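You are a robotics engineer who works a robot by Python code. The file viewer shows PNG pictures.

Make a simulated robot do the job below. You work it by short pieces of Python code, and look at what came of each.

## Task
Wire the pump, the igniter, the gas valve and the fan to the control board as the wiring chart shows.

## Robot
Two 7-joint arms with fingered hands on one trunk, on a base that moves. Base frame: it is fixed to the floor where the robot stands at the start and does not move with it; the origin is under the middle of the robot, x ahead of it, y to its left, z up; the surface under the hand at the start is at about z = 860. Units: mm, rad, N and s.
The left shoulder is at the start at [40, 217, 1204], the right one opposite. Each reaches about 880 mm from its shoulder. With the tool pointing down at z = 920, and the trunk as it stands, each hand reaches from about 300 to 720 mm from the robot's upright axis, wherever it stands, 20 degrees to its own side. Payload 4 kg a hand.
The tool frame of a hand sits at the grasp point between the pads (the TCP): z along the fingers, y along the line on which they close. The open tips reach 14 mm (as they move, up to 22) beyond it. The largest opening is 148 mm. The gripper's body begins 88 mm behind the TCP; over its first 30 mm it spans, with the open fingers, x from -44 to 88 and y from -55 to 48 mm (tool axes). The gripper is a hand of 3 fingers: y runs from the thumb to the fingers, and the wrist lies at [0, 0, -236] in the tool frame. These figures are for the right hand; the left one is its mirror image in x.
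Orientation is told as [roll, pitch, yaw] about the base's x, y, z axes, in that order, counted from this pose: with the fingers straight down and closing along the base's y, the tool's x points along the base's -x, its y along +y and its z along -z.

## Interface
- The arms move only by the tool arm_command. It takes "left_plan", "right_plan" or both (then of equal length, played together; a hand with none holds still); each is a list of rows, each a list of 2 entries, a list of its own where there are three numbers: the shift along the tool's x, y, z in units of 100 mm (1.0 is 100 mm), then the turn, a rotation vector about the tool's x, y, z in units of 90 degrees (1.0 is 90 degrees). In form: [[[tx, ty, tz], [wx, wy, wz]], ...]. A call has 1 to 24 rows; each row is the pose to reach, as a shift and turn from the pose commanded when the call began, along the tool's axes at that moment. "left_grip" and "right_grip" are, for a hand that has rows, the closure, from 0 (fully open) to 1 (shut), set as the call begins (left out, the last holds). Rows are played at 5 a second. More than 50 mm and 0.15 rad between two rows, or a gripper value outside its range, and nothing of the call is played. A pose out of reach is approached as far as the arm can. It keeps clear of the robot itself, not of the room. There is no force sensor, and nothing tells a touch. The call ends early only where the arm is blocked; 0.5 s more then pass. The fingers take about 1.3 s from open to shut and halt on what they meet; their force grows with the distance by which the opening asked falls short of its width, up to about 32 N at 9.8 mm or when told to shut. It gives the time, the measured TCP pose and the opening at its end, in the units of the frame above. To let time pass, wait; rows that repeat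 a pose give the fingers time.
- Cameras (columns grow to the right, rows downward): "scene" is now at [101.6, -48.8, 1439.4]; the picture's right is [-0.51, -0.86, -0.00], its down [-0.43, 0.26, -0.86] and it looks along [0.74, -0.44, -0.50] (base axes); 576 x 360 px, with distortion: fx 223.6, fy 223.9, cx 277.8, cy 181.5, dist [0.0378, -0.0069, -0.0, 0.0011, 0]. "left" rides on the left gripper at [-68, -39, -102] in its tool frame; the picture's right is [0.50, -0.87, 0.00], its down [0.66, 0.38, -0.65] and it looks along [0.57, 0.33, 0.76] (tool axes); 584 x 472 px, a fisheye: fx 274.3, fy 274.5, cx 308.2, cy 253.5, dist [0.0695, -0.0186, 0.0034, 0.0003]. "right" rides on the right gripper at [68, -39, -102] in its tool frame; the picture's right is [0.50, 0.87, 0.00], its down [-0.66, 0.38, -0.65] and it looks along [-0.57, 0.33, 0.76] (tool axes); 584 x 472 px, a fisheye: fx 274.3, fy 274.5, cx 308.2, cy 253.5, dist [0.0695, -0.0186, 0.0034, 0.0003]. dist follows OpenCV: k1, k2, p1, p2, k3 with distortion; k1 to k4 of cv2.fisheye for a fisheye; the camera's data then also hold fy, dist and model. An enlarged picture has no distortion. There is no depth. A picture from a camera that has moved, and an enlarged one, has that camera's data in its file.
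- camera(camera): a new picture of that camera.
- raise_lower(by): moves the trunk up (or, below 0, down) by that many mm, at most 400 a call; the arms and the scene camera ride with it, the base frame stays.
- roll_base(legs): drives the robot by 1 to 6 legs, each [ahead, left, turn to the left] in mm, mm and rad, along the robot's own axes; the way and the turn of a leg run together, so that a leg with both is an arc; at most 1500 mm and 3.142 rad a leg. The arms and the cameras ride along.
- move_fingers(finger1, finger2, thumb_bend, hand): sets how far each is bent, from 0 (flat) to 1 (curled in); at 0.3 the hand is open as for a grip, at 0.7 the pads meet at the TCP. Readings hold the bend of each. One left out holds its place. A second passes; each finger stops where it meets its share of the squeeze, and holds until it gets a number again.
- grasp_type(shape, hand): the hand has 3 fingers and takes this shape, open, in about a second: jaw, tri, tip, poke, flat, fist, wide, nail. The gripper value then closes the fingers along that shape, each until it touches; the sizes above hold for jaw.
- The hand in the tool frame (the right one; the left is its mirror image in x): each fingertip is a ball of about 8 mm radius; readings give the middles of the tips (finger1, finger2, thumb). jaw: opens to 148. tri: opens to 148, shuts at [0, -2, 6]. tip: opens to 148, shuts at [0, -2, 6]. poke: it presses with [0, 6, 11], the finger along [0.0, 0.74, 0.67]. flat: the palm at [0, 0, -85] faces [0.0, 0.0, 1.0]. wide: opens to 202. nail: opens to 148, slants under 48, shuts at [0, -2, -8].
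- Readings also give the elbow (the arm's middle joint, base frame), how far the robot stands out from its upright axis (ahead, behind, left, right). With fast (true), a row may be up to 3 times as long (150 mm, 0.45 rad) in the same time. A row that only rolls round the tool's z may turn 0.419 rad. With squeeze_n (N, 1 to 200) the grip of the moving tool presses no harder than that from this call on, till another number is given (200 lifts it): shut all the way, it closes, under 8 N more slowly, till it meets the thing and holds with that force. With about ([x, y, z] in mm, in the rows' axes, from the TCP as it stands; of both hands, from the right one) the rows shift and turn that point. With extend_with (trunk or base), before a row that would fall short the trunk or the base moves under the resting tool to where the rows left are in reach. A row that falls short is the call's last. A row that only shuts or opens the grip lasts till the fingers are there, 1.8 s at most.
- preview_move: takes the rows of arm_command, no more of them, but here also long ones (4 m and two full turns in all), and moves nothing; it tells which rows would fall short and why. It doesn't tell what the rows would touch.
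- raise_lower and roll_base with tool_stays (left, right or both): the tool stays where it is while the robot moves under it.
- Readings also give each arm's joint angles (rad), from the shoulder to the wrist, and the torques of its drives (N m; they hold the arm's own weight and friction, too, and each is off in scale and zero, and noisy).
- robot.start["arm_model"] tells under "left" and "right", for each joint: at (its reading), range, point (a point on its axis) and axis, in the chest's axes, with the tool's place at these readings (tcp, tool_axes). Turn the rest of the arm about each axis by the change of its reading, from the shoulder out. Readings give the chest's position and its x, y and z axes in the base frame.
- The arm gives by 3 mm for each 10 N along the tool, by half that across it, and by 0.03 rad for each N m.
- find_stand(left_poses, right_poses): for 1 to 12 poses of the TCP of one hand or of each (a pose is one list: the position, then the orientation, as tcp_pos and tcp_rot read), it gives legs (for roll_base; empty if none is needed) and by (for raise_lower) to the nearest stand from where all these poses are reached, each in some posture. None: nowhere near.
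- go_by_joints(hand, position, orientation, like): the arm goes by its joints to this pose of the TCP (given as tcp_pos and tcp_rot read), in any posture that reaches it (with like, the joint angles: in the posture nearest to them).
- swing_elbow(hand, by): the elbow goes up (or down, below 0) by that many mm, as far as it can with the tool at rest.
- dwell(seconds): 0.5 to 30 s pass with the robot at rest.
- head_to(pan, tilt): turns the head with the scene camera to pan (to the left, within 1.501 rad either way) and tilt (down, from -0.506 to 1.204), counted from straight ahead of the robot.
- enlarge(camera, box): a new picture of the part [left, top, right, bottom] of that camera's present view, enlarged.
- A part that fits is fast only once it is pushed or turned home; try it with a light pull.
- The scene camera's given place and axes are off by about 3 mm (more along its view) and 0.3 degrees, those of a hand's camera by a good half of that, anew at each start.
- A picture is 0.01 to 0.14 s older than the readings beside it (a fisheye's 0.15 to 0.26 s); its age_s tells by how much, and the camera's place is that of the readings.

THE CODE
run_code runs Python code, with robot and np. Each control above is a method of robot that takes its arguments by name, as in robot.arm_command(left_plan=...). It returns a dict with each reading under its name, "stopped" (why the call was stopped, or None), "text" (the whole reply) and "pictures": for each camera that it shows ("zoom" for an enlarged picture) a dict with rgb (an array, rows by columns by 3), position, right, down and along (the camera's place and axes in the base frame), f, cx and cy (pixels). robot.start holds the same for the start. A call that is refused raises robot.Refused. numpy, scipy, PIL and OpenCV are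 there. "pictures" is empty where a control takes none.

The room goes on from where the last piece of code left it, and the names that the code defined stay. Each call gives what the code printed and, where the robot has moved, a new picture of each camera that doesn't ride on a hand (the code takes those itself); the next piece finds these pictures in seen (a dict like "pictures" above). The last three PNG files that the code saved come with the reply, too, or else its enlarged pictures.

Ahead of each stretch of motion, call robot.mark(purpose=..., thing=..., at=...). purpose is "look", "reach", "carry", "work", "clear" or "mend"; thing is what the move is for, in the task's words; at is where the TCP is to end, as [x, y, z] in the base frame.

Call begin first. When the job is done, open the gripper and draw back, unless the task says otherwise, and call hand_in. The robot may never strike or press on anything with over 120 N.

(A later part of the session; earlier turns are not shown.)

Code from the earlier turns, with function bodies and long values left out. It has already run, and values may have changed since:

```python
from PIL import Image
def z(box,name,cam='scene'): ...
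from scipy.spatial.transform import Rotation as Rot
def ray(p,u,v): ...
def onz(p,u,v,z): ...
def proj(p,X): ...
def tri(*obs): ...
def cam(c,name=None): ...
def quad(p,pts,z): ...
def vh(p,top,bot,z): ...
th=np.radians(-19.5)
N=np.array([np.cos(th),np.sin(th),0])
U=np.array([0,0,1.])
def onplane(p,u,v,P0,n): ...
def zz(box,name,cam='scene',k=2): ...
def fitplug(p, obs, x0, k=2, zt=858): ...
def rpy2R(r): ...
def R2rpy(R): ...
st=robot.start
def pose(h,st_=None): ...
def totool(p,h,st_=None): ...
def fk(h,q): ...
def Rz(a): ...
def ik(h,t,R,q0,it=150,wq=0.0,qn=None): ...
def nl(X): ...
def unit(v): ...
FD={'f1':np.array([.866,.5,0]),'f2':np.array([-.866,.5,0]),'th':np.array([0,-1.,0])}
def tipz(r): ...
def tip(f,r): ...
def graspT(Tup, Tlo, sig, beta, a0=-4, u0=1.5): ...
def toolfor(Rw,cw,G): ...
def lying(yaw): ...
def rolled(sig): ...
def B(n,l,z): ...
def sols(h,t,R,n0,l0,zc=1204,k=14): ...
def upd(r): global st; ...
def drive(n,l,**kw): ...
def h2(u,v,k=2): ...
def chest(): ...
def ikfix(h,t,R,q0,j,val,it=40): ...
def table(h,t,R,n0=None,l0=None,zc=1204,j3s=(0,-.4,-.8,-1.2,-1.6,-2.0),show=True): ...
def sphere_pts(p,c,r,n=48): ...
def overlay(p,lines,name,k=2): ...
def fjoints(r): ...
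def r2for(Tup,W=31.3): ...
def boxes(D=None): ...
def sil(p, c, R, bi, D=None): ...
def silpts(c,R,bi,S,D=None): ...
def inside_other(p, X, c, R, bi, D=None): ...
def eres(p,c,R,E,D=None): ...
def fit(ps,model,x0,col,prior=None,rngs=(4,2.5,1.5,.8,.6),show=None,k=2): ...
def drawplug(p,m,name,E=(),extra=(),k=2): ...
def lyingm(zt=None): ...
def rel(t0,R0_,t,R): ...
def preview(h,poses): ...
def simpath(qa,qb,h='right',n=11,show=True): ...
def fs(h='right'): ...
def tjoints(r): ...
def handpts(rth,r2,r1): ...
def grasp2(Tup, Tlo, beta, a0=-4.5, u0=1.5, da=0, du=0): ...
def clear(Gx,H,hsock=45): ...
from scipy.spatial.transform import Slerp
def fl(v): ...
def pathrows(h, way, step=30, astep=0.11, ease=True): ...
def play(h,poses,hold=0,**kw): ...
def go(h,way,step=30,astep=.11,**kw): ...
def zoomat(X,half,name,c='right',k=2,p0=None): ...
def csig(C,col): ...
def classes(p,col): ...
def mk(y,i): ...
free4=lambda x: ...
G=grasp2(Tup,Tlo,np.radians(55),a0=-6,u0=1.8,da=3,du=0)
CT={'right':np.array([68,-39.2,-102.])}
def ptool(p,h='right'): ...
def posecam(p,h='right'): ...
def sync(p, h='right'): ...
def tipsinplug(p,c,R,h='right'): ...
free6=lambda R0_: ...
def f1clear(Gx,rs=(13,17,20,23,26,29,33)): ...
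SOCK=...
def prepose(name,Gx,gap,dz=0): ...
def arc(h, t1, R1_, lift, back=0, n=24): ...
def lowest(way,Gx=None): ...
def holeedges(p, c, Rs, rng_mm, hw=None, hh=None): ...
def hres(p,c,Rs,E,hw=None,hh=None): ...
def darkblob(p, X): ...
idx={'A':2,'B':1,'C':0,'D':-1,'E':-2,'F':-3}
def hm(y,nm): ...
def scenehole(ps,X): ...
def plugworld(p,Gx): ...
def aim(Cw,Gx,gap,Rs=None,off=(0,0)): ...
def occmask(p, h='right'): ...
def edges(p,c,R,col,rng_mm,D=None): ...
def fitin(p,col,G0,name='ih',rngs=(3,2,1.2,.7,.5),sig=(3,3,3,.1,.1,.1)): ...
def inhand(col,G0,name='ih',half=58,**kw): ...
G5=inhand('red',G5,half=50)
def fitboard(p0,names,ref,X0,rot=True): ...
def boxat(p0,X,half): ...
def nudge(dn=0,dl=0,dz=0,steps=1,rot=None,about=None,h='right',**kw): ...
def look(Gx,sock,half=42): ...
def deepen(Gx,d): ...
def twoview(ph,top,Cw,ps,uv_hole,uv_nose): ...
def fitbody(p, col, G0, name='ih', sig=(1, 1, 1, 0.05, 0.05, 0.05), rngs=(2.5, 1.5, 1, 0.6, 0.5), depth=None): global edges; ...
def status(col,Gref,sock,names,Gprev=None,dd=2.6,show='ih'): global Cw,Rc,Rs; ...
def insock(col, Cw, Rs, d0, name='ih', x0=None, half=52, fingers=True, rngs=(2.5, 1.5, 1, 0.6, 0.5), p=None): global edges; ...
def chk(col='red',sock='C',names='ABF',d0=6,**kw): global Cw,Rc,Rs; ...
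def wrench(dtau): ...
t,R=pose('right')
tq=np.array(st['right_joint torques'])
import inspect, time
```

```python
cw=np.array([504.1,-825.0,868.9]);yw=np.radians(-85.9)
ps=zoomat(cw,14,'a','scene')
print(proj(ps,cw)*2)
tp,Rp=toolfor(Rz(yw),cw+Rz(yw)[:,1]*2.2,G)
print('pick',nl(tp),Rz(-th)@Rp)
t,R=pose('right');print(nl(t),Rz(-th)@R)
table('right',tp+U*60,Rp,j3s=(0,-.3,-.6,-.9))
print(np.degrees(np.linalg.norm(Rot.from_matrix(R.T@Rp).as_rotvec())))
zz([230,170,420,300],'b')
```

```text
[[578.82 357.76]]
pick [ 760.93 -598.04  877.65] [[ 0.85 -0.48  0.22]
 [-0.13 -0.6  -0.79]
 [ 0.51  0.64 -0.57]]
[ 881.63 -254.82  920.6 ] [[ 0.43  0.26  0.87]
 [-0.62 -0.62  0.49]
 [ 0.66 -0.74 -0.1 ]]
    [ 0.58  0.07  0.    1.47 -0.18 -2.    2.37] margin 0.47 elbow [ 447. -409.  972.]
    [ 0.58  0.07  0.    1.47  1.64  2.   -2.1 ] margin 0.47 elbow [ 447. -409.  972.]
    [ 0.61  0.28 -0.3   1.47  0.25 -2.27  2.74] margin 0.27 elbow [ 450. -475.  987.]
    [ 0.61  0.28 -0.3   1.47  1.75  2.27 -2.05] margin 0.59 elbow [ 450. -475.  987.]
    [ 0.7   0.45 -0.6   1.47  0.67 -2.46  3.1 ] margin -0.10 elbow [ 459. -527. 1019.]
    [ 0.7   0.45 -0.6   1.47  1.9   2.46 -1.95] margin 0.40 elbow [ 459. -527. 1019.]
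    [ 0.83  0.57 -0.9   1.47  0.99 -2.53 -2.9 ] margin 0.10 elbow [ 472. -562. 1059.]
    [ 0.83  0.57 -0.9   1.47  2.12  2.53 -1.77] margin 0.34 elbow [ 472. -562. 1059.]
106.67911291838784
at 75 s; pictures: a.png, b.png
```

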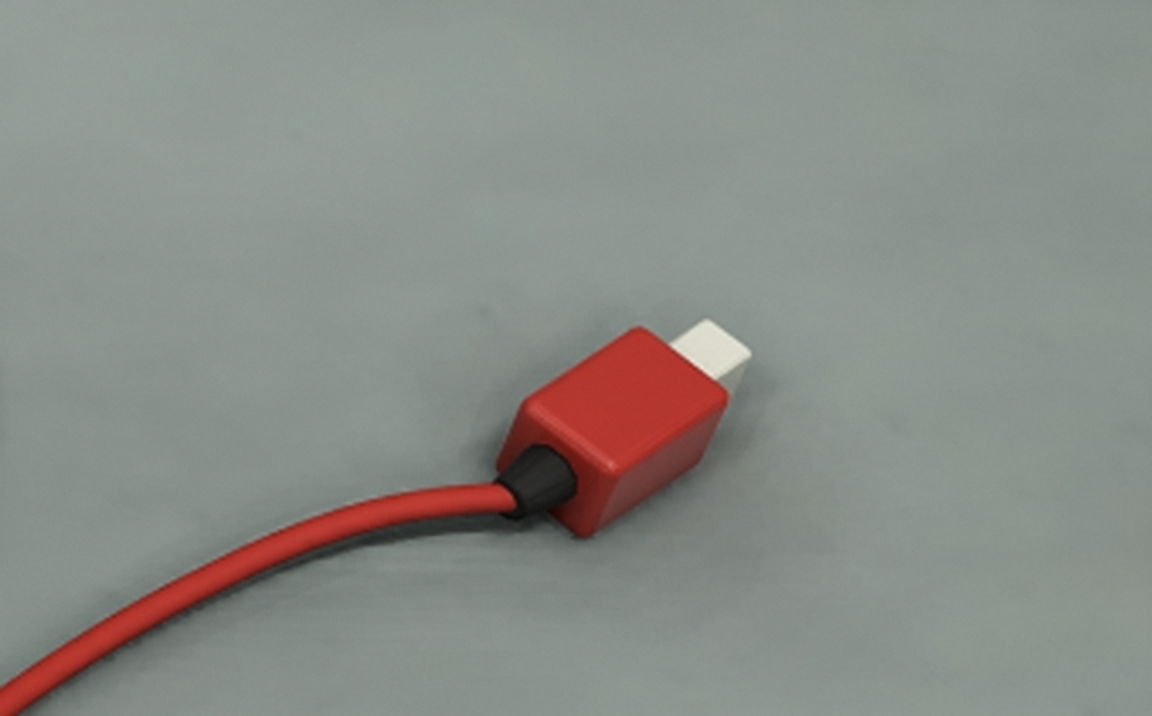

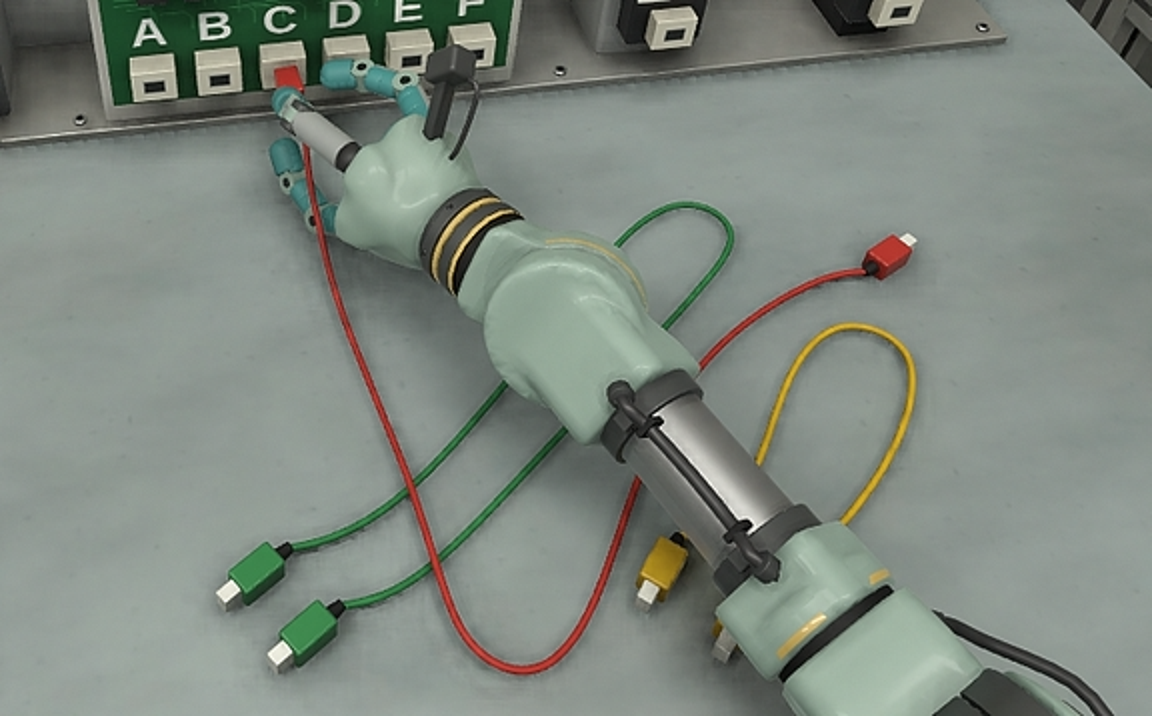

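```python
Rc=robot.camera(camera='right')['pictures']['right'];pt0=ptool(Rc);OM=occmask(pt0)
def vis(c,R):
    # share of the plug's corners (tool frame pose) that thumb and first finger leave visible
    P=[c+R@np.array([a,l,u]) for a in(-12.6,0,12.6,22) for l in(-7.7,7.7) for u in(-7.7,7.7)];uv=proj(pt0,np.array(P)).round().astype(int)
    return 1-np.mean([OM[v,u] for u,v in uv]),uv.mean(0).round()
for up,bk,lf in[(45,0,0),(40,30,0),(40,45,0),(35,45,0),(40,60,0),(40,45,10),(40,30,10),(30,30,0),(30,45,0),(40,45,-10)]:
    print(up,bk,lf,vis(G[1]+G[0]@np.array([bk,-lf-2.2,-up]),G[0]))
t,R=pose('right');sl=Slerp([0,1],Rot.from_matrix([R,Rp]))
thov=tp+U*40-Rz(yw)[:,0]*45
way=[(t+B(-14,-22,1),R),(t+B(-30,-56,8),R),(B(830,-360,962),sl(.2).as_matrix()),(B(795,-440,975),sl(.55).as_matrix()),(B(760,-510,955),sl(.9).as_matrix()),(thov,Rp)]
lowest(way);rows=pathrows('right',way);print(len(rows));r=preview('right',rows)
```

```text
45 0 0 (np.float64(0.375), array([254., 220.]))
40 30 0 (np.float64(0.8125), array([288., 193.]))
40 45 0 (np.float64(0.9375), array([300., 181.]))
35 45 0 (np.float64(0.9375), array([306., 182.]))
40 60 0 (np.float64(1.0), array([311., 170.]))
40 45 10 (np.float64(0.875), array([304., 192.]))
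40 30 10 (np.float64(0.6875), array([292., 205.]))
30 30 0 (np.float64(0.8125), array([299., 196.]))
30 45 0 (np.float64(1.0), array([312., 183.]))
40 45 -10 (np.float64(1.0), array([297., 169.]))
lowest (np.float64(6.843965230496906), 'f2pip') foremost (np.float64(897.618748283966), 'f1tip')
21
every row is in reach
right fingertips at the last pose, as now bent (base frame): [[524.0, -796.0, 940.0], [480.0, -773.0, 911.0], [517.0, -774.0, 912.0]]
at 75 s; pictures: scene
```

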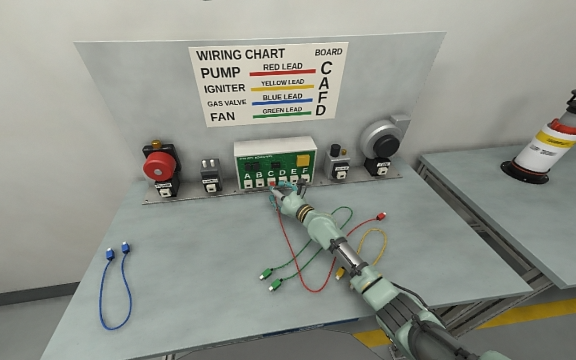

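```python
t,R=pose('right')
way=[(t+B(-14,-22,1),R),(t+B(-30,-58,8),R),(t+B(-38,-78,22),R)]
robot.mark(purpose='clear',thing='red plug in board socket C',at=fl(way[-1][0]))
r=go('right',way,step=22);print(r['stopped'],nl(pose('right')[0]))
zz([230,160,350,260],'b');Rc=cam('right','r');zoomat(B(915,-249,911),45,'a',p0=Rc)
```

```text
t 76.3 at [ 842.43 -334.05  943.2 ] err [-1.2  -1.23  0.6 ] rot err deg [ 0.1   0.07 -0.15] q [ 0.38  0.47 -0.45  1.54  1.15 -0.29  1.99] elbow z 960.1
None [ 842.43 -334.05  943.2 ]
at 76 s; pictures: scene, b.png, r.png, a.png
```

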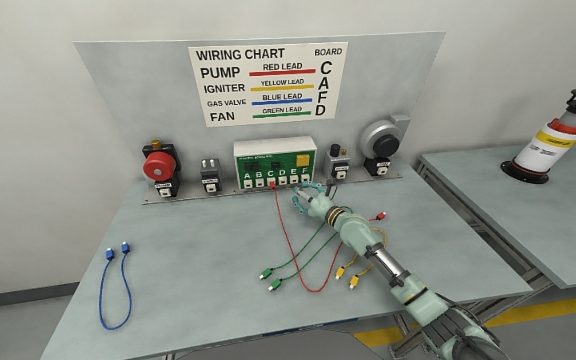

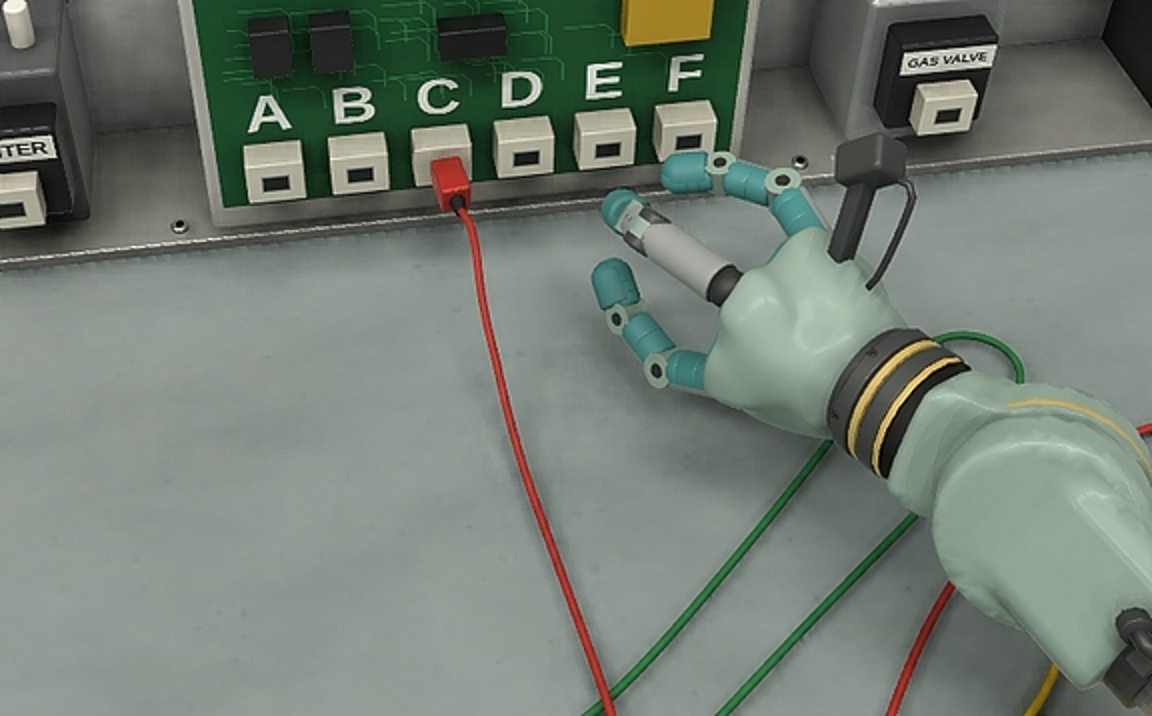

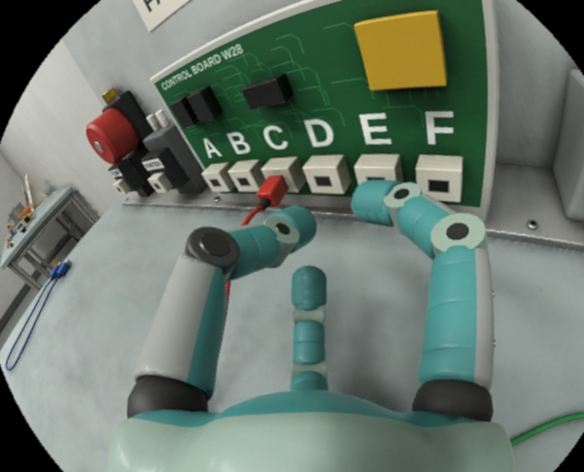

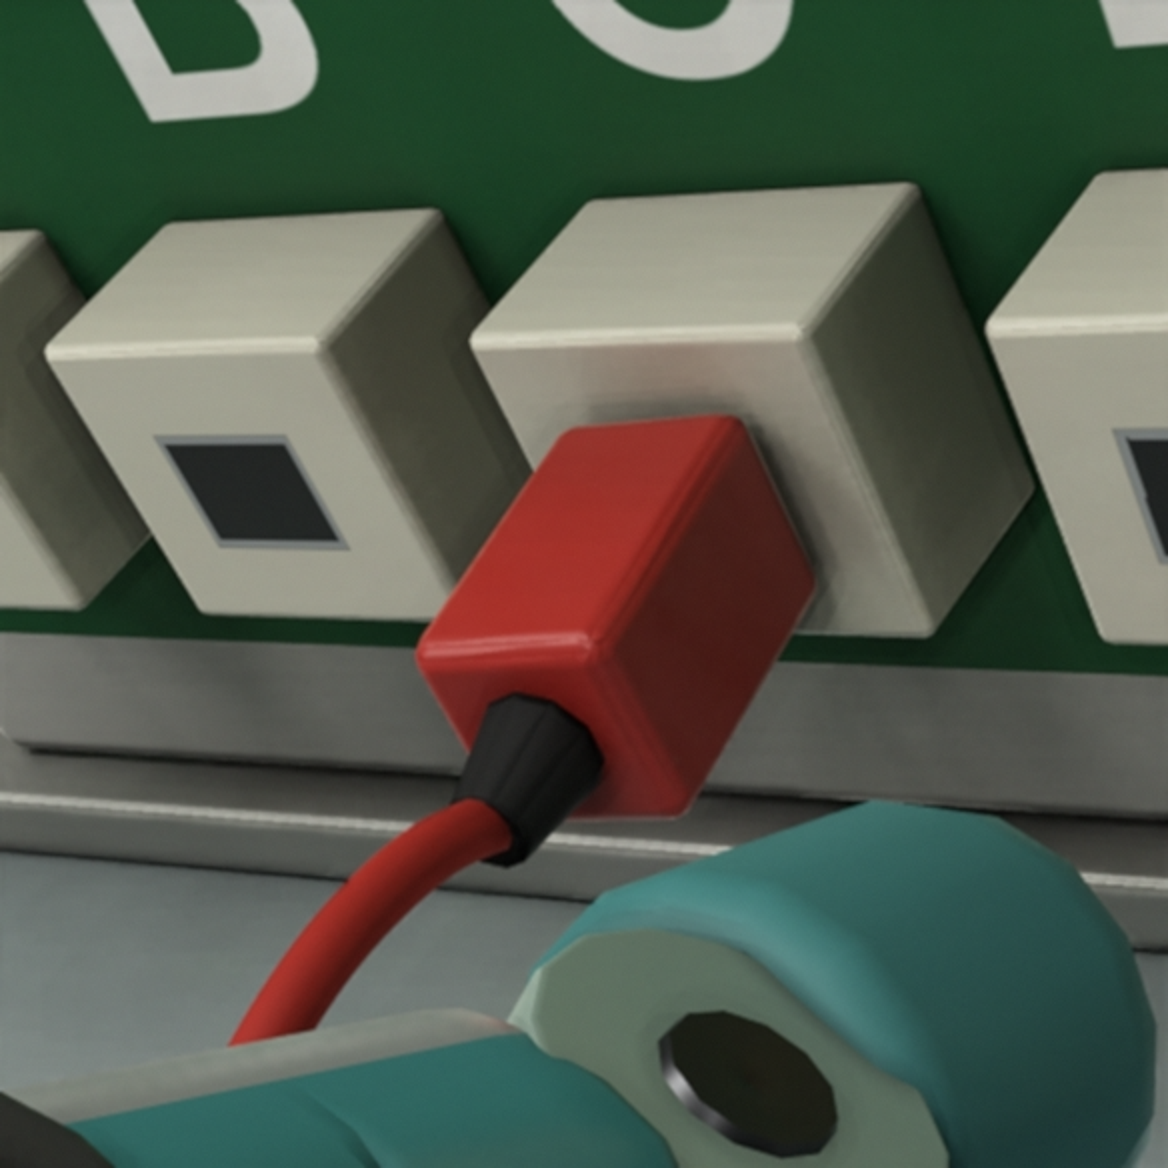

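```python
x,_=chk('red','C','BDEF',9.5,half=40)
t,R=pose('right');sl=Slerp([0,1],Rot.from_matrix([R,Rp]))
way=[(B(828,-375,965),sl(.2).as_matrix()),(B(795,-445,975),sl(.55).as_matrix()),(B(762,-510,955),sl(.9).as_matrix()),(thov,Rp)]
robot.mark(purpose='reach',thing='second plug of the red lead',at=fl(tp))
r=go('right',way,step=30,astep=.125);print(r['stopped'])
Rc=cam('right','r');p=zoomat(cw,34,'a',p0=Rc)
x=fit([p],free4,np.r_[cw,yw],'red',show='a',prior=lambda y:[(y[2]-868.9)*.5]);print(x[:3],np.degrees(x[3]))
```

```text
holes {'B': 39, 'D': 6, 'E': 0, 'F': 0} rms 0.06 C [ 925.91 -252.79  912.65] rot [ 1.31 -1.03  1.27]
fit n [81] rms [0.04]
depth 8.7 off [1.07 0.62] turn [-1.91  1.01  5.65] tips (a,up,right) [-59.17  34.64  99.68 -79.9   -3.42  61.43 -74.03  31.7   67.01]
t 80.1 at [ 746.06 -557.11  918.3 ] err [ 3.15 -0.31  0.65] rot err deg [ 0.08 -0.23  0.12] q [ 0.53  0.13 -0.22  1.54  0.05 -2.24  2.66] elbow z 960.1
None
fit n [89] rms [0.08]
[ 499.5  -826.48  866.95] -84.85434195823234
at 80 s; pictures: scene, r.png, a.png, a0.png
```

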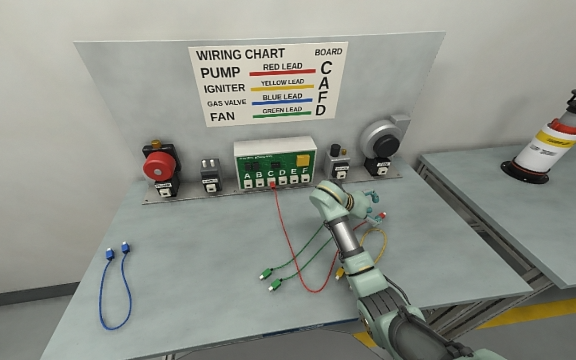

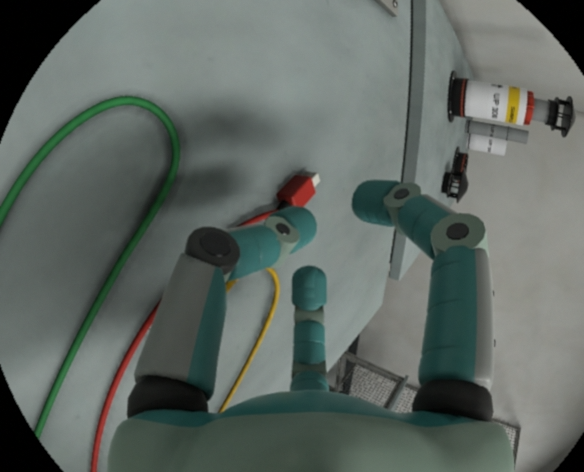

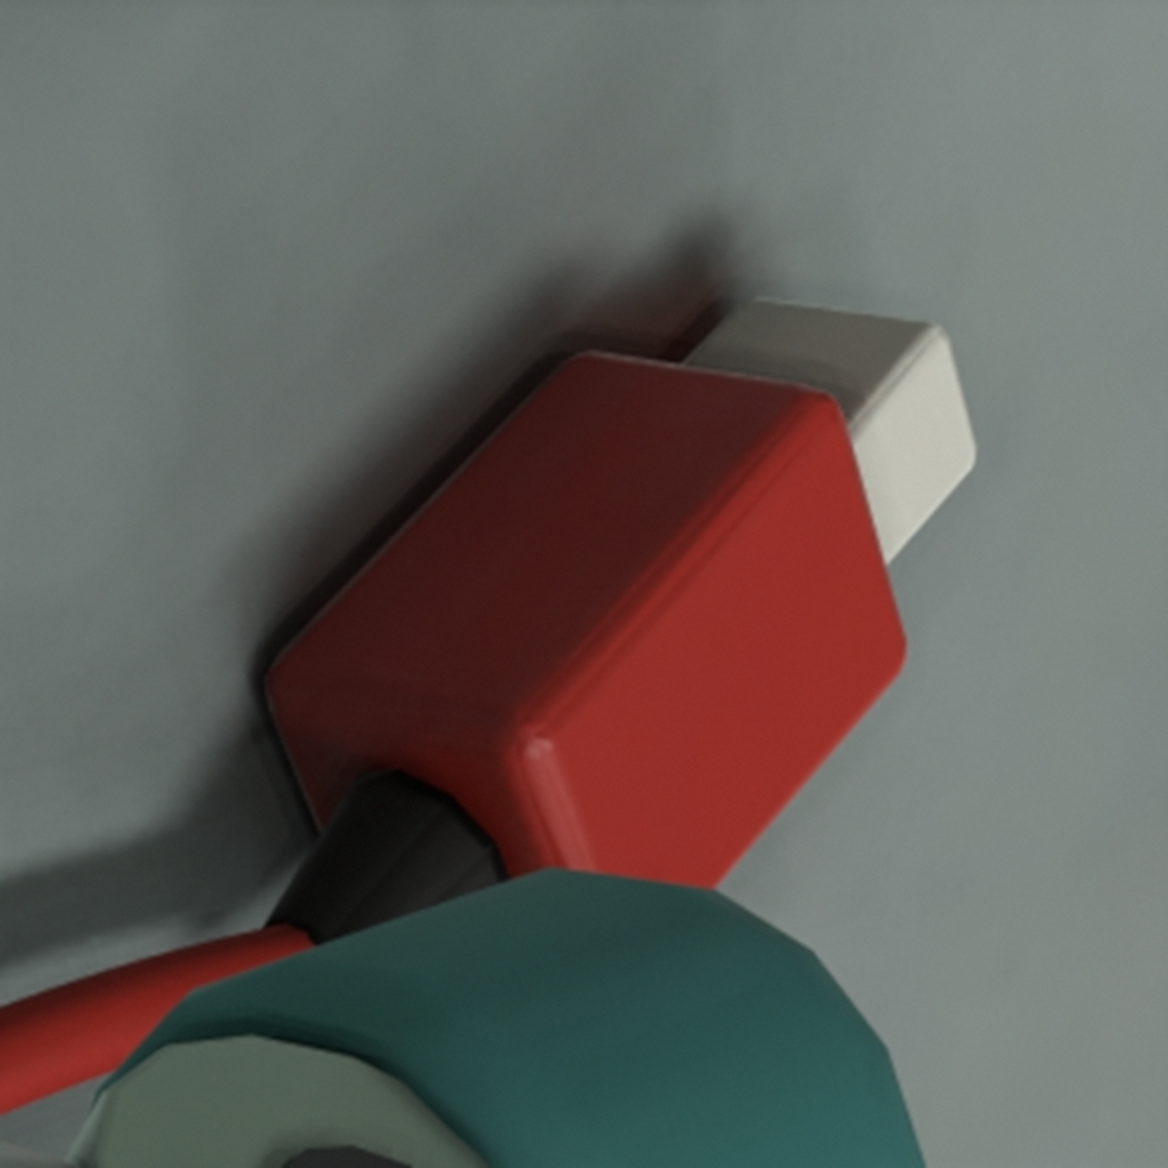

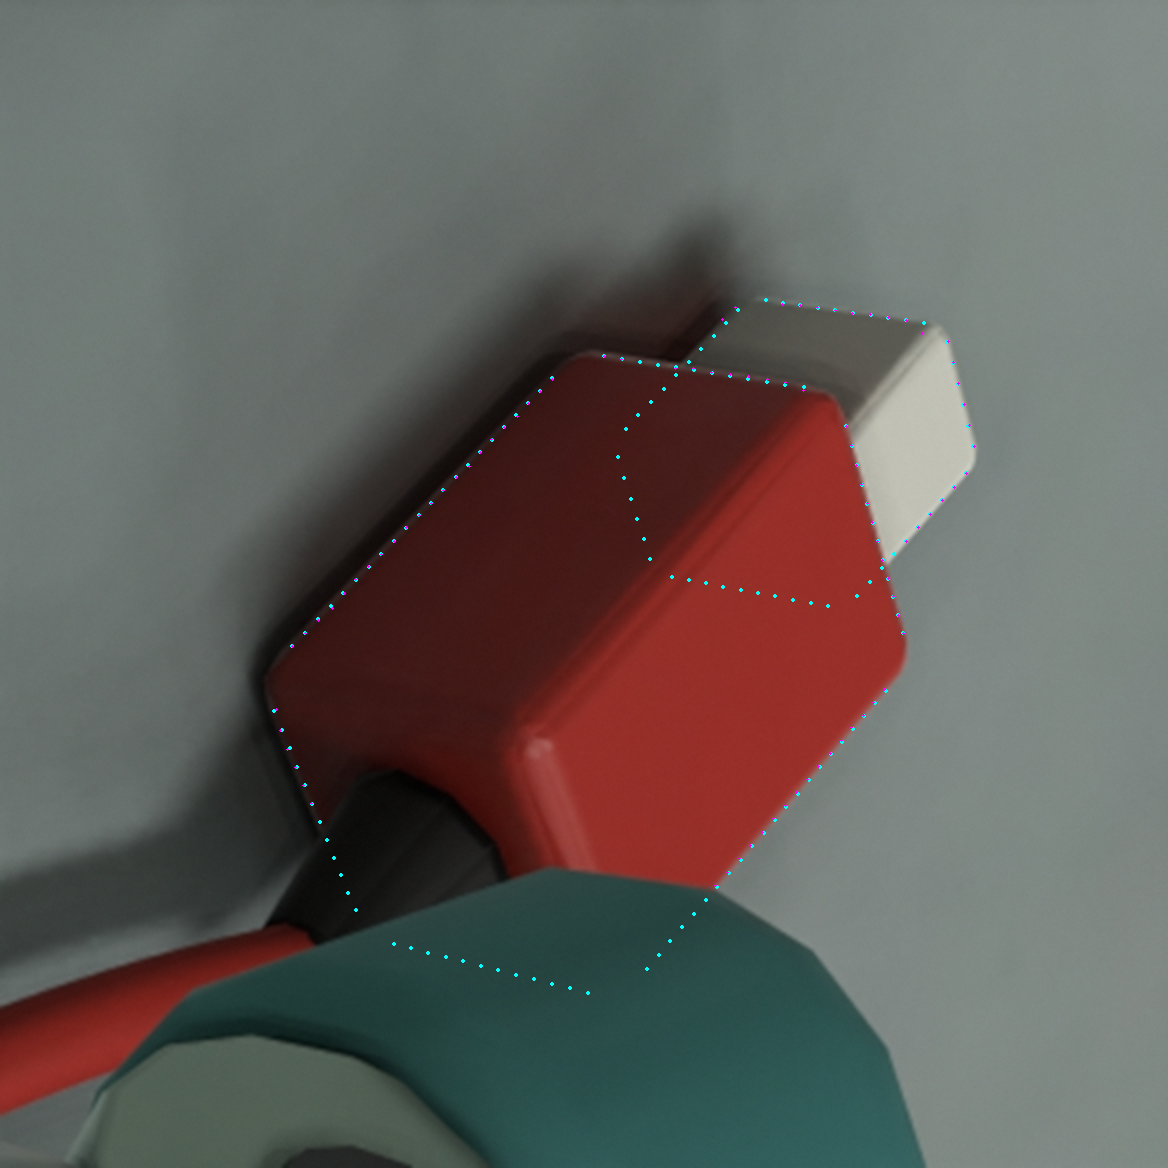

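```python
x=fit([p],free4,x,'red',prior=lambda y:[(y[2]-868.2)*20],rngs=(1,.6));print(x[:3],np.degrees(x[3]))
cw,yw=x[:3].copy(),x[3];sync(Rc)
tp,Rp=toolfor(Rz(yw),cw+Rz(yw)[:,1]*2.2,G)
a_=Rz(yw)[:,0]
way=[(tp+U*30-a_*16,Rp),(tp+U*18-a_*3,Rp),(tp+U*8,Rp),(tp,Rp)]
r=go('right',way,step=14);print(r['stopped'])
Rc=cam('right','r');p=zoomat(cw,52,'a',p0=Rc)
Gp=fitin(p,'red',(G[0],G[1]-G[0][:,1]*2.2),name='a')
zoomat(cw,16,'b','scene')
```

```text
fit n [89] rms [0.14]
[ 500.43 -825.01  868.2 ] -84.65702898873877
t 81.7 at [ 755.35 -598.91  877.6 ] err [-1.88  0.14  0.65] rot err deg [ 0.17  0.05 -0.18] q [ 0.52  0.24 -0.26  1.41  0.09 -2.06  2.67] elbow z 963.6
None
fit n [69] rms [0.05]
plug in tool [-13.25   5.54  14.62] turn [-0.44 -0.01 -1.68] tips in plug [ 15.71  24.48  33.3  -10.04 -18.2    4.04  -5.91  17.58   5.34]
at 82 s; pictures: scene, a.png, a0.png, b.png
```

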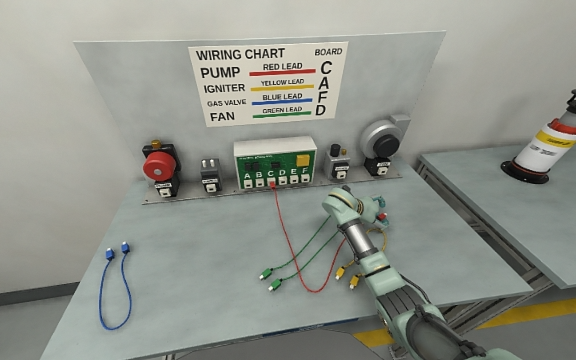

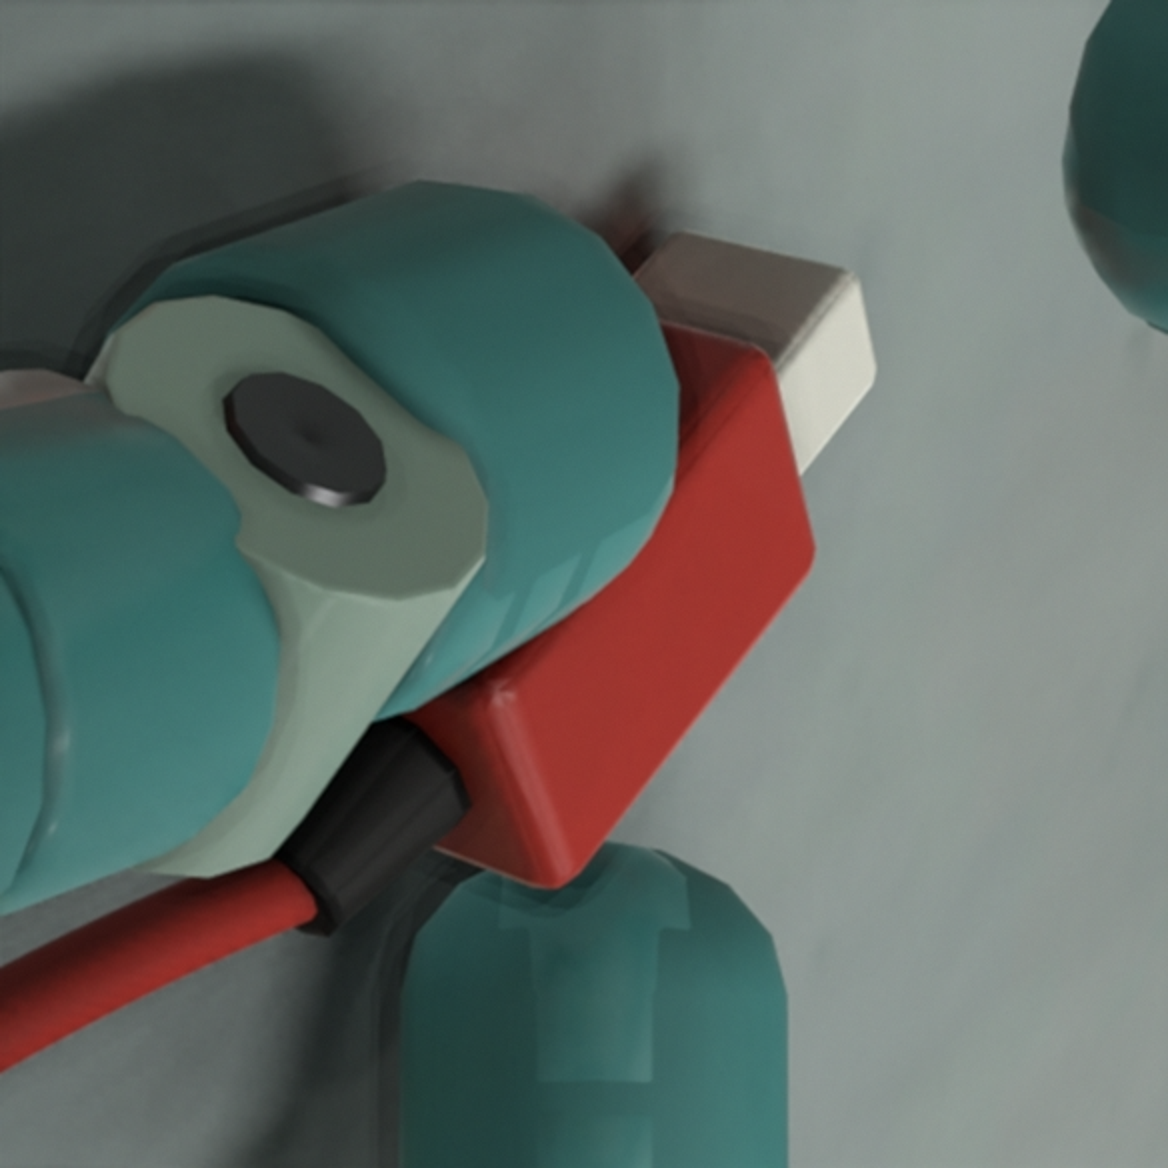

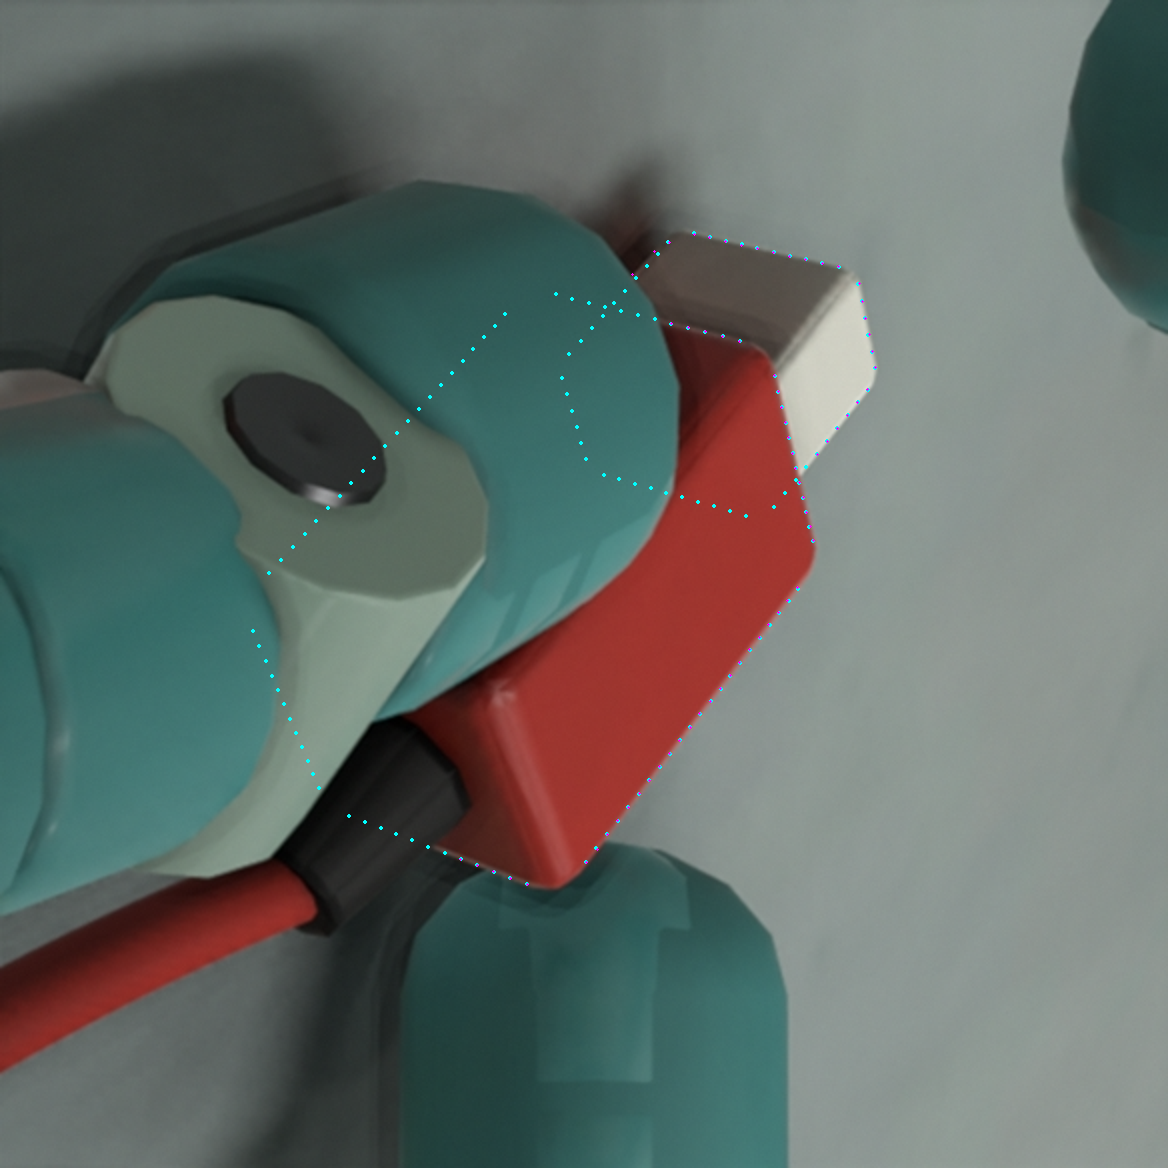

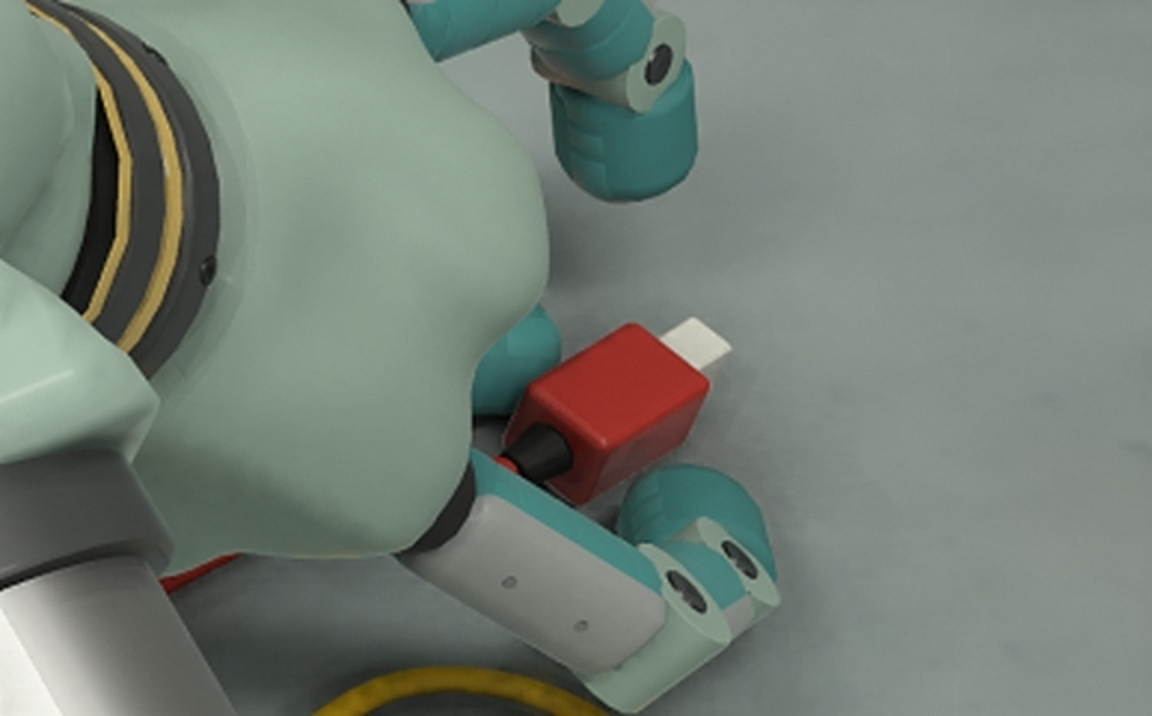

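```python
t,R=pose('right');a_=Rz(yw)[:,0]
r=play('right',[(t+a_*1.8-U*2.0,R)])
r=upd(robot.move_fingers(finger2=0.68,hand='right'));print(st['right_bend'],st['right_fingertips'])
G1=inhand('red',Gp,name='a')
```

```text
t 82.5 at [ 756.19 -600.1   874.8 ] err [ 0.09  0.45 -0.8 ] rot err deg [-0.01  0.2  -0.06] q [ 0.52  0.25 -0.27  1.4   0.09 -2.05  2.67] elbow z 963.0
[0.57, 0.59, 0.71] [[28.9, 16.0, 6.3], [-22.7, 13.6, 9.0], [-0.2, -5.2, 5.3]]
fit n [71] rms [0.06]
plug in tool [-11.51   6.31  12.13] turn [ 0.27 -0.01  1.84] tips in plug [ 17.43  23.12  30.37  -5.13 -12.7    0.65  -4.41  16.79   2.45]
at 84 s; pictures: scene, araw.png, a0.png
```

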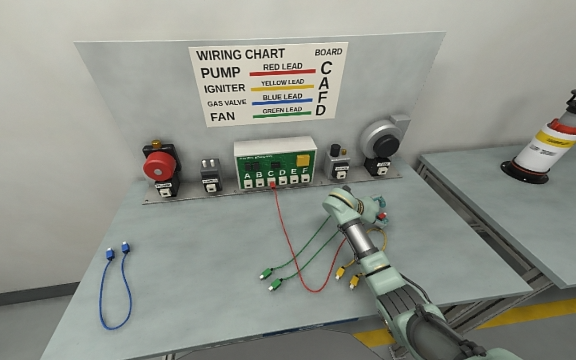

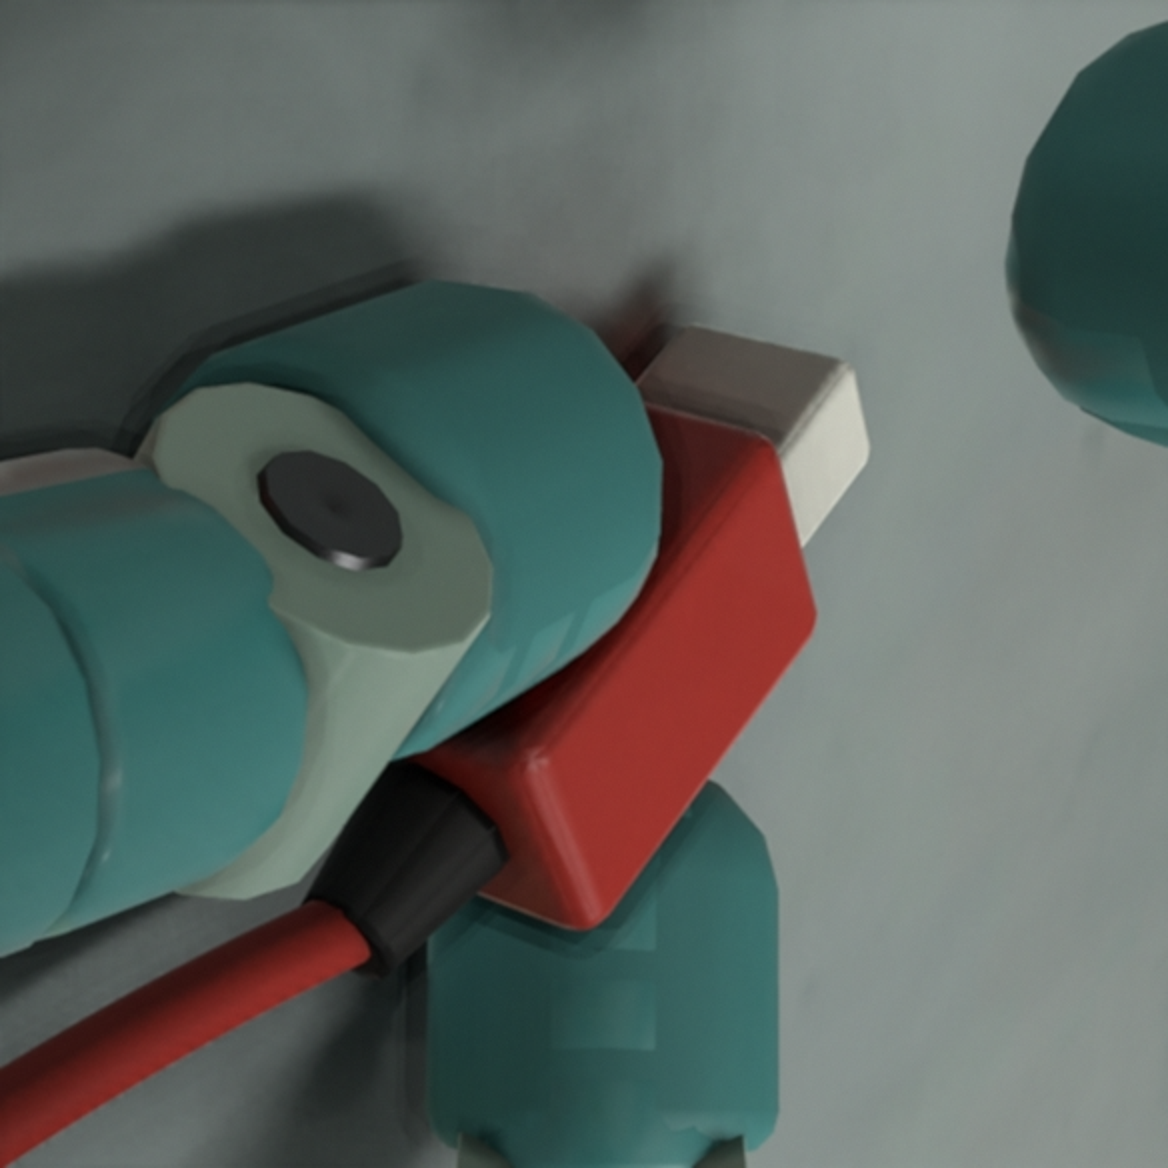

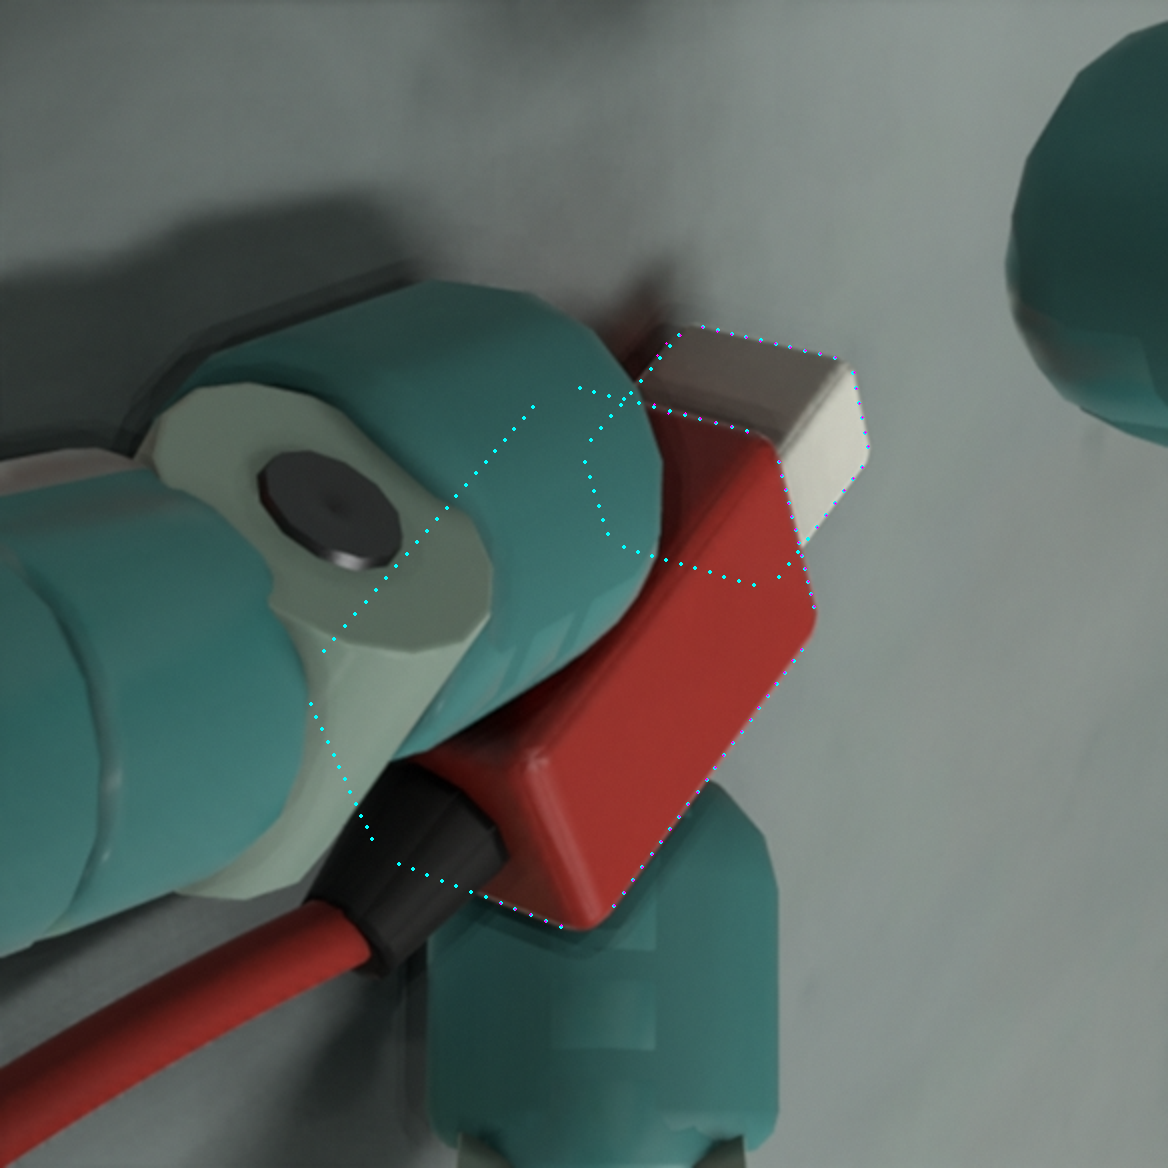

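```python
ZS=911
p=robot.start['pictures']['scene'];Image.fromarray(p['rgb']).resize((1152,720),Image.BICUBIC).save('a.png')
Gd=deepen(G5,2.6)
for l0 in(30,80,130):
    print('l0',l0,'pump');table('right',*prepose('pump',Gd,0),n0=184,l0=l0,zc=1259,j3s=(-.3,-.6,-.9))
    print(' yellow');table('right',*toolfor(Rz(np.radians(116)),np.array([370,-584,868.5]),G),n0=184,l0=l0,zc=1259,j3s=(-.6,-1.2,-1.6))
```

```text
l0 30 pump
    [ 0.57 -0.25 -0.3   1.08  0.36 -0.47  1.86] margin 0.15 elbow [436. -85. 981.]
    [ 0.57 -0.25 -0.3   1.08 -3.02  0.47 -1.51] margin -0.16 elbow [436. -85. 981.]
    [ 0.64 -0.11 -0.6   1.08  0.14 -0.43  2.39] margin 0.29 elbow [ 457. -126.  986.]
    [ 0.64 -0.11 -0.6   1.08  3.06  0.43 -0.97] margin -0.20 elbow [ 457. -127.  987.]
    [ 0.75 -0.   -0.9   1.08 -0.07 -0.45  2.93] margin 0.08 elbow [ 483. -160. 1005.]
    [ 0.75 -0.   -0.9   1.08  2.84  0.45 -0.44] margin 0.02 elbow [ 483. -160. 1005.]
 yellow
l0 80 pump
    [ 0.54 -0.15 -0.3   1.19  0.51 -0.54  1.82] margin 0.25 elbow [432. -71. 967.]
    [ 0.54 -0.15 -0.3   1.19 -2.9   0.54 -1.59] margin -0.04 elbow [432. -71. 967.]
    [ 0.62  0.   -0.6   1.19  0.3  -0.46  2.31] margin 0.40 elbow [ 453. -118.  977.]
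    [ 0.62  0.   -0.6   1.19 -3.07  0.46 -1.07] margin -0.21 elbow [ 453. -118.  977.]
    [ 0.73  0.12 -0.9   1.19  0.05 -0.45  2.86] margin 0.14 elbow [ 478. -155. 1000.]
    [ 0.73  0.12 -0.9   1.19  2.96  0.45 -0.51] margin -0.10 elbow [ 478. -155. 1000.]
 yellow
l0 130 pump
    [ 0.52 -0.04 -0.3   1.26  0.65 -0.58  1.79] margin 0.36 elbow [429. -60. 960.]
    [ 0.52 -0.04 -0.3   1.26 -2.78  0.58 -1.65] margin 0.08 elbow [429. -60. 960.]
    [ 0.6   0.11 -0.6   1.26  0.45 -0.47  2.24] margin 0.52 elbow [ 448. -110.  974.]
    [ 0.6   0.11 -0.6   1.26 -2.93  0.47 -1.14] margin -0.07 elbow [ 448. -110.  974.]
    [ 0.72  0.24 -0.9   1.26  0.15 -0.42  2.8 ] margin 0.20 elbow [ 472. -147. 1001.]
    [ 0.72  0.24 -0.9   1.26  3.08  0.42 -0.55] margin -0.22 elbow [ 472. -147. 1001.]
 yellow
at 84 s; pictures: a.png
```

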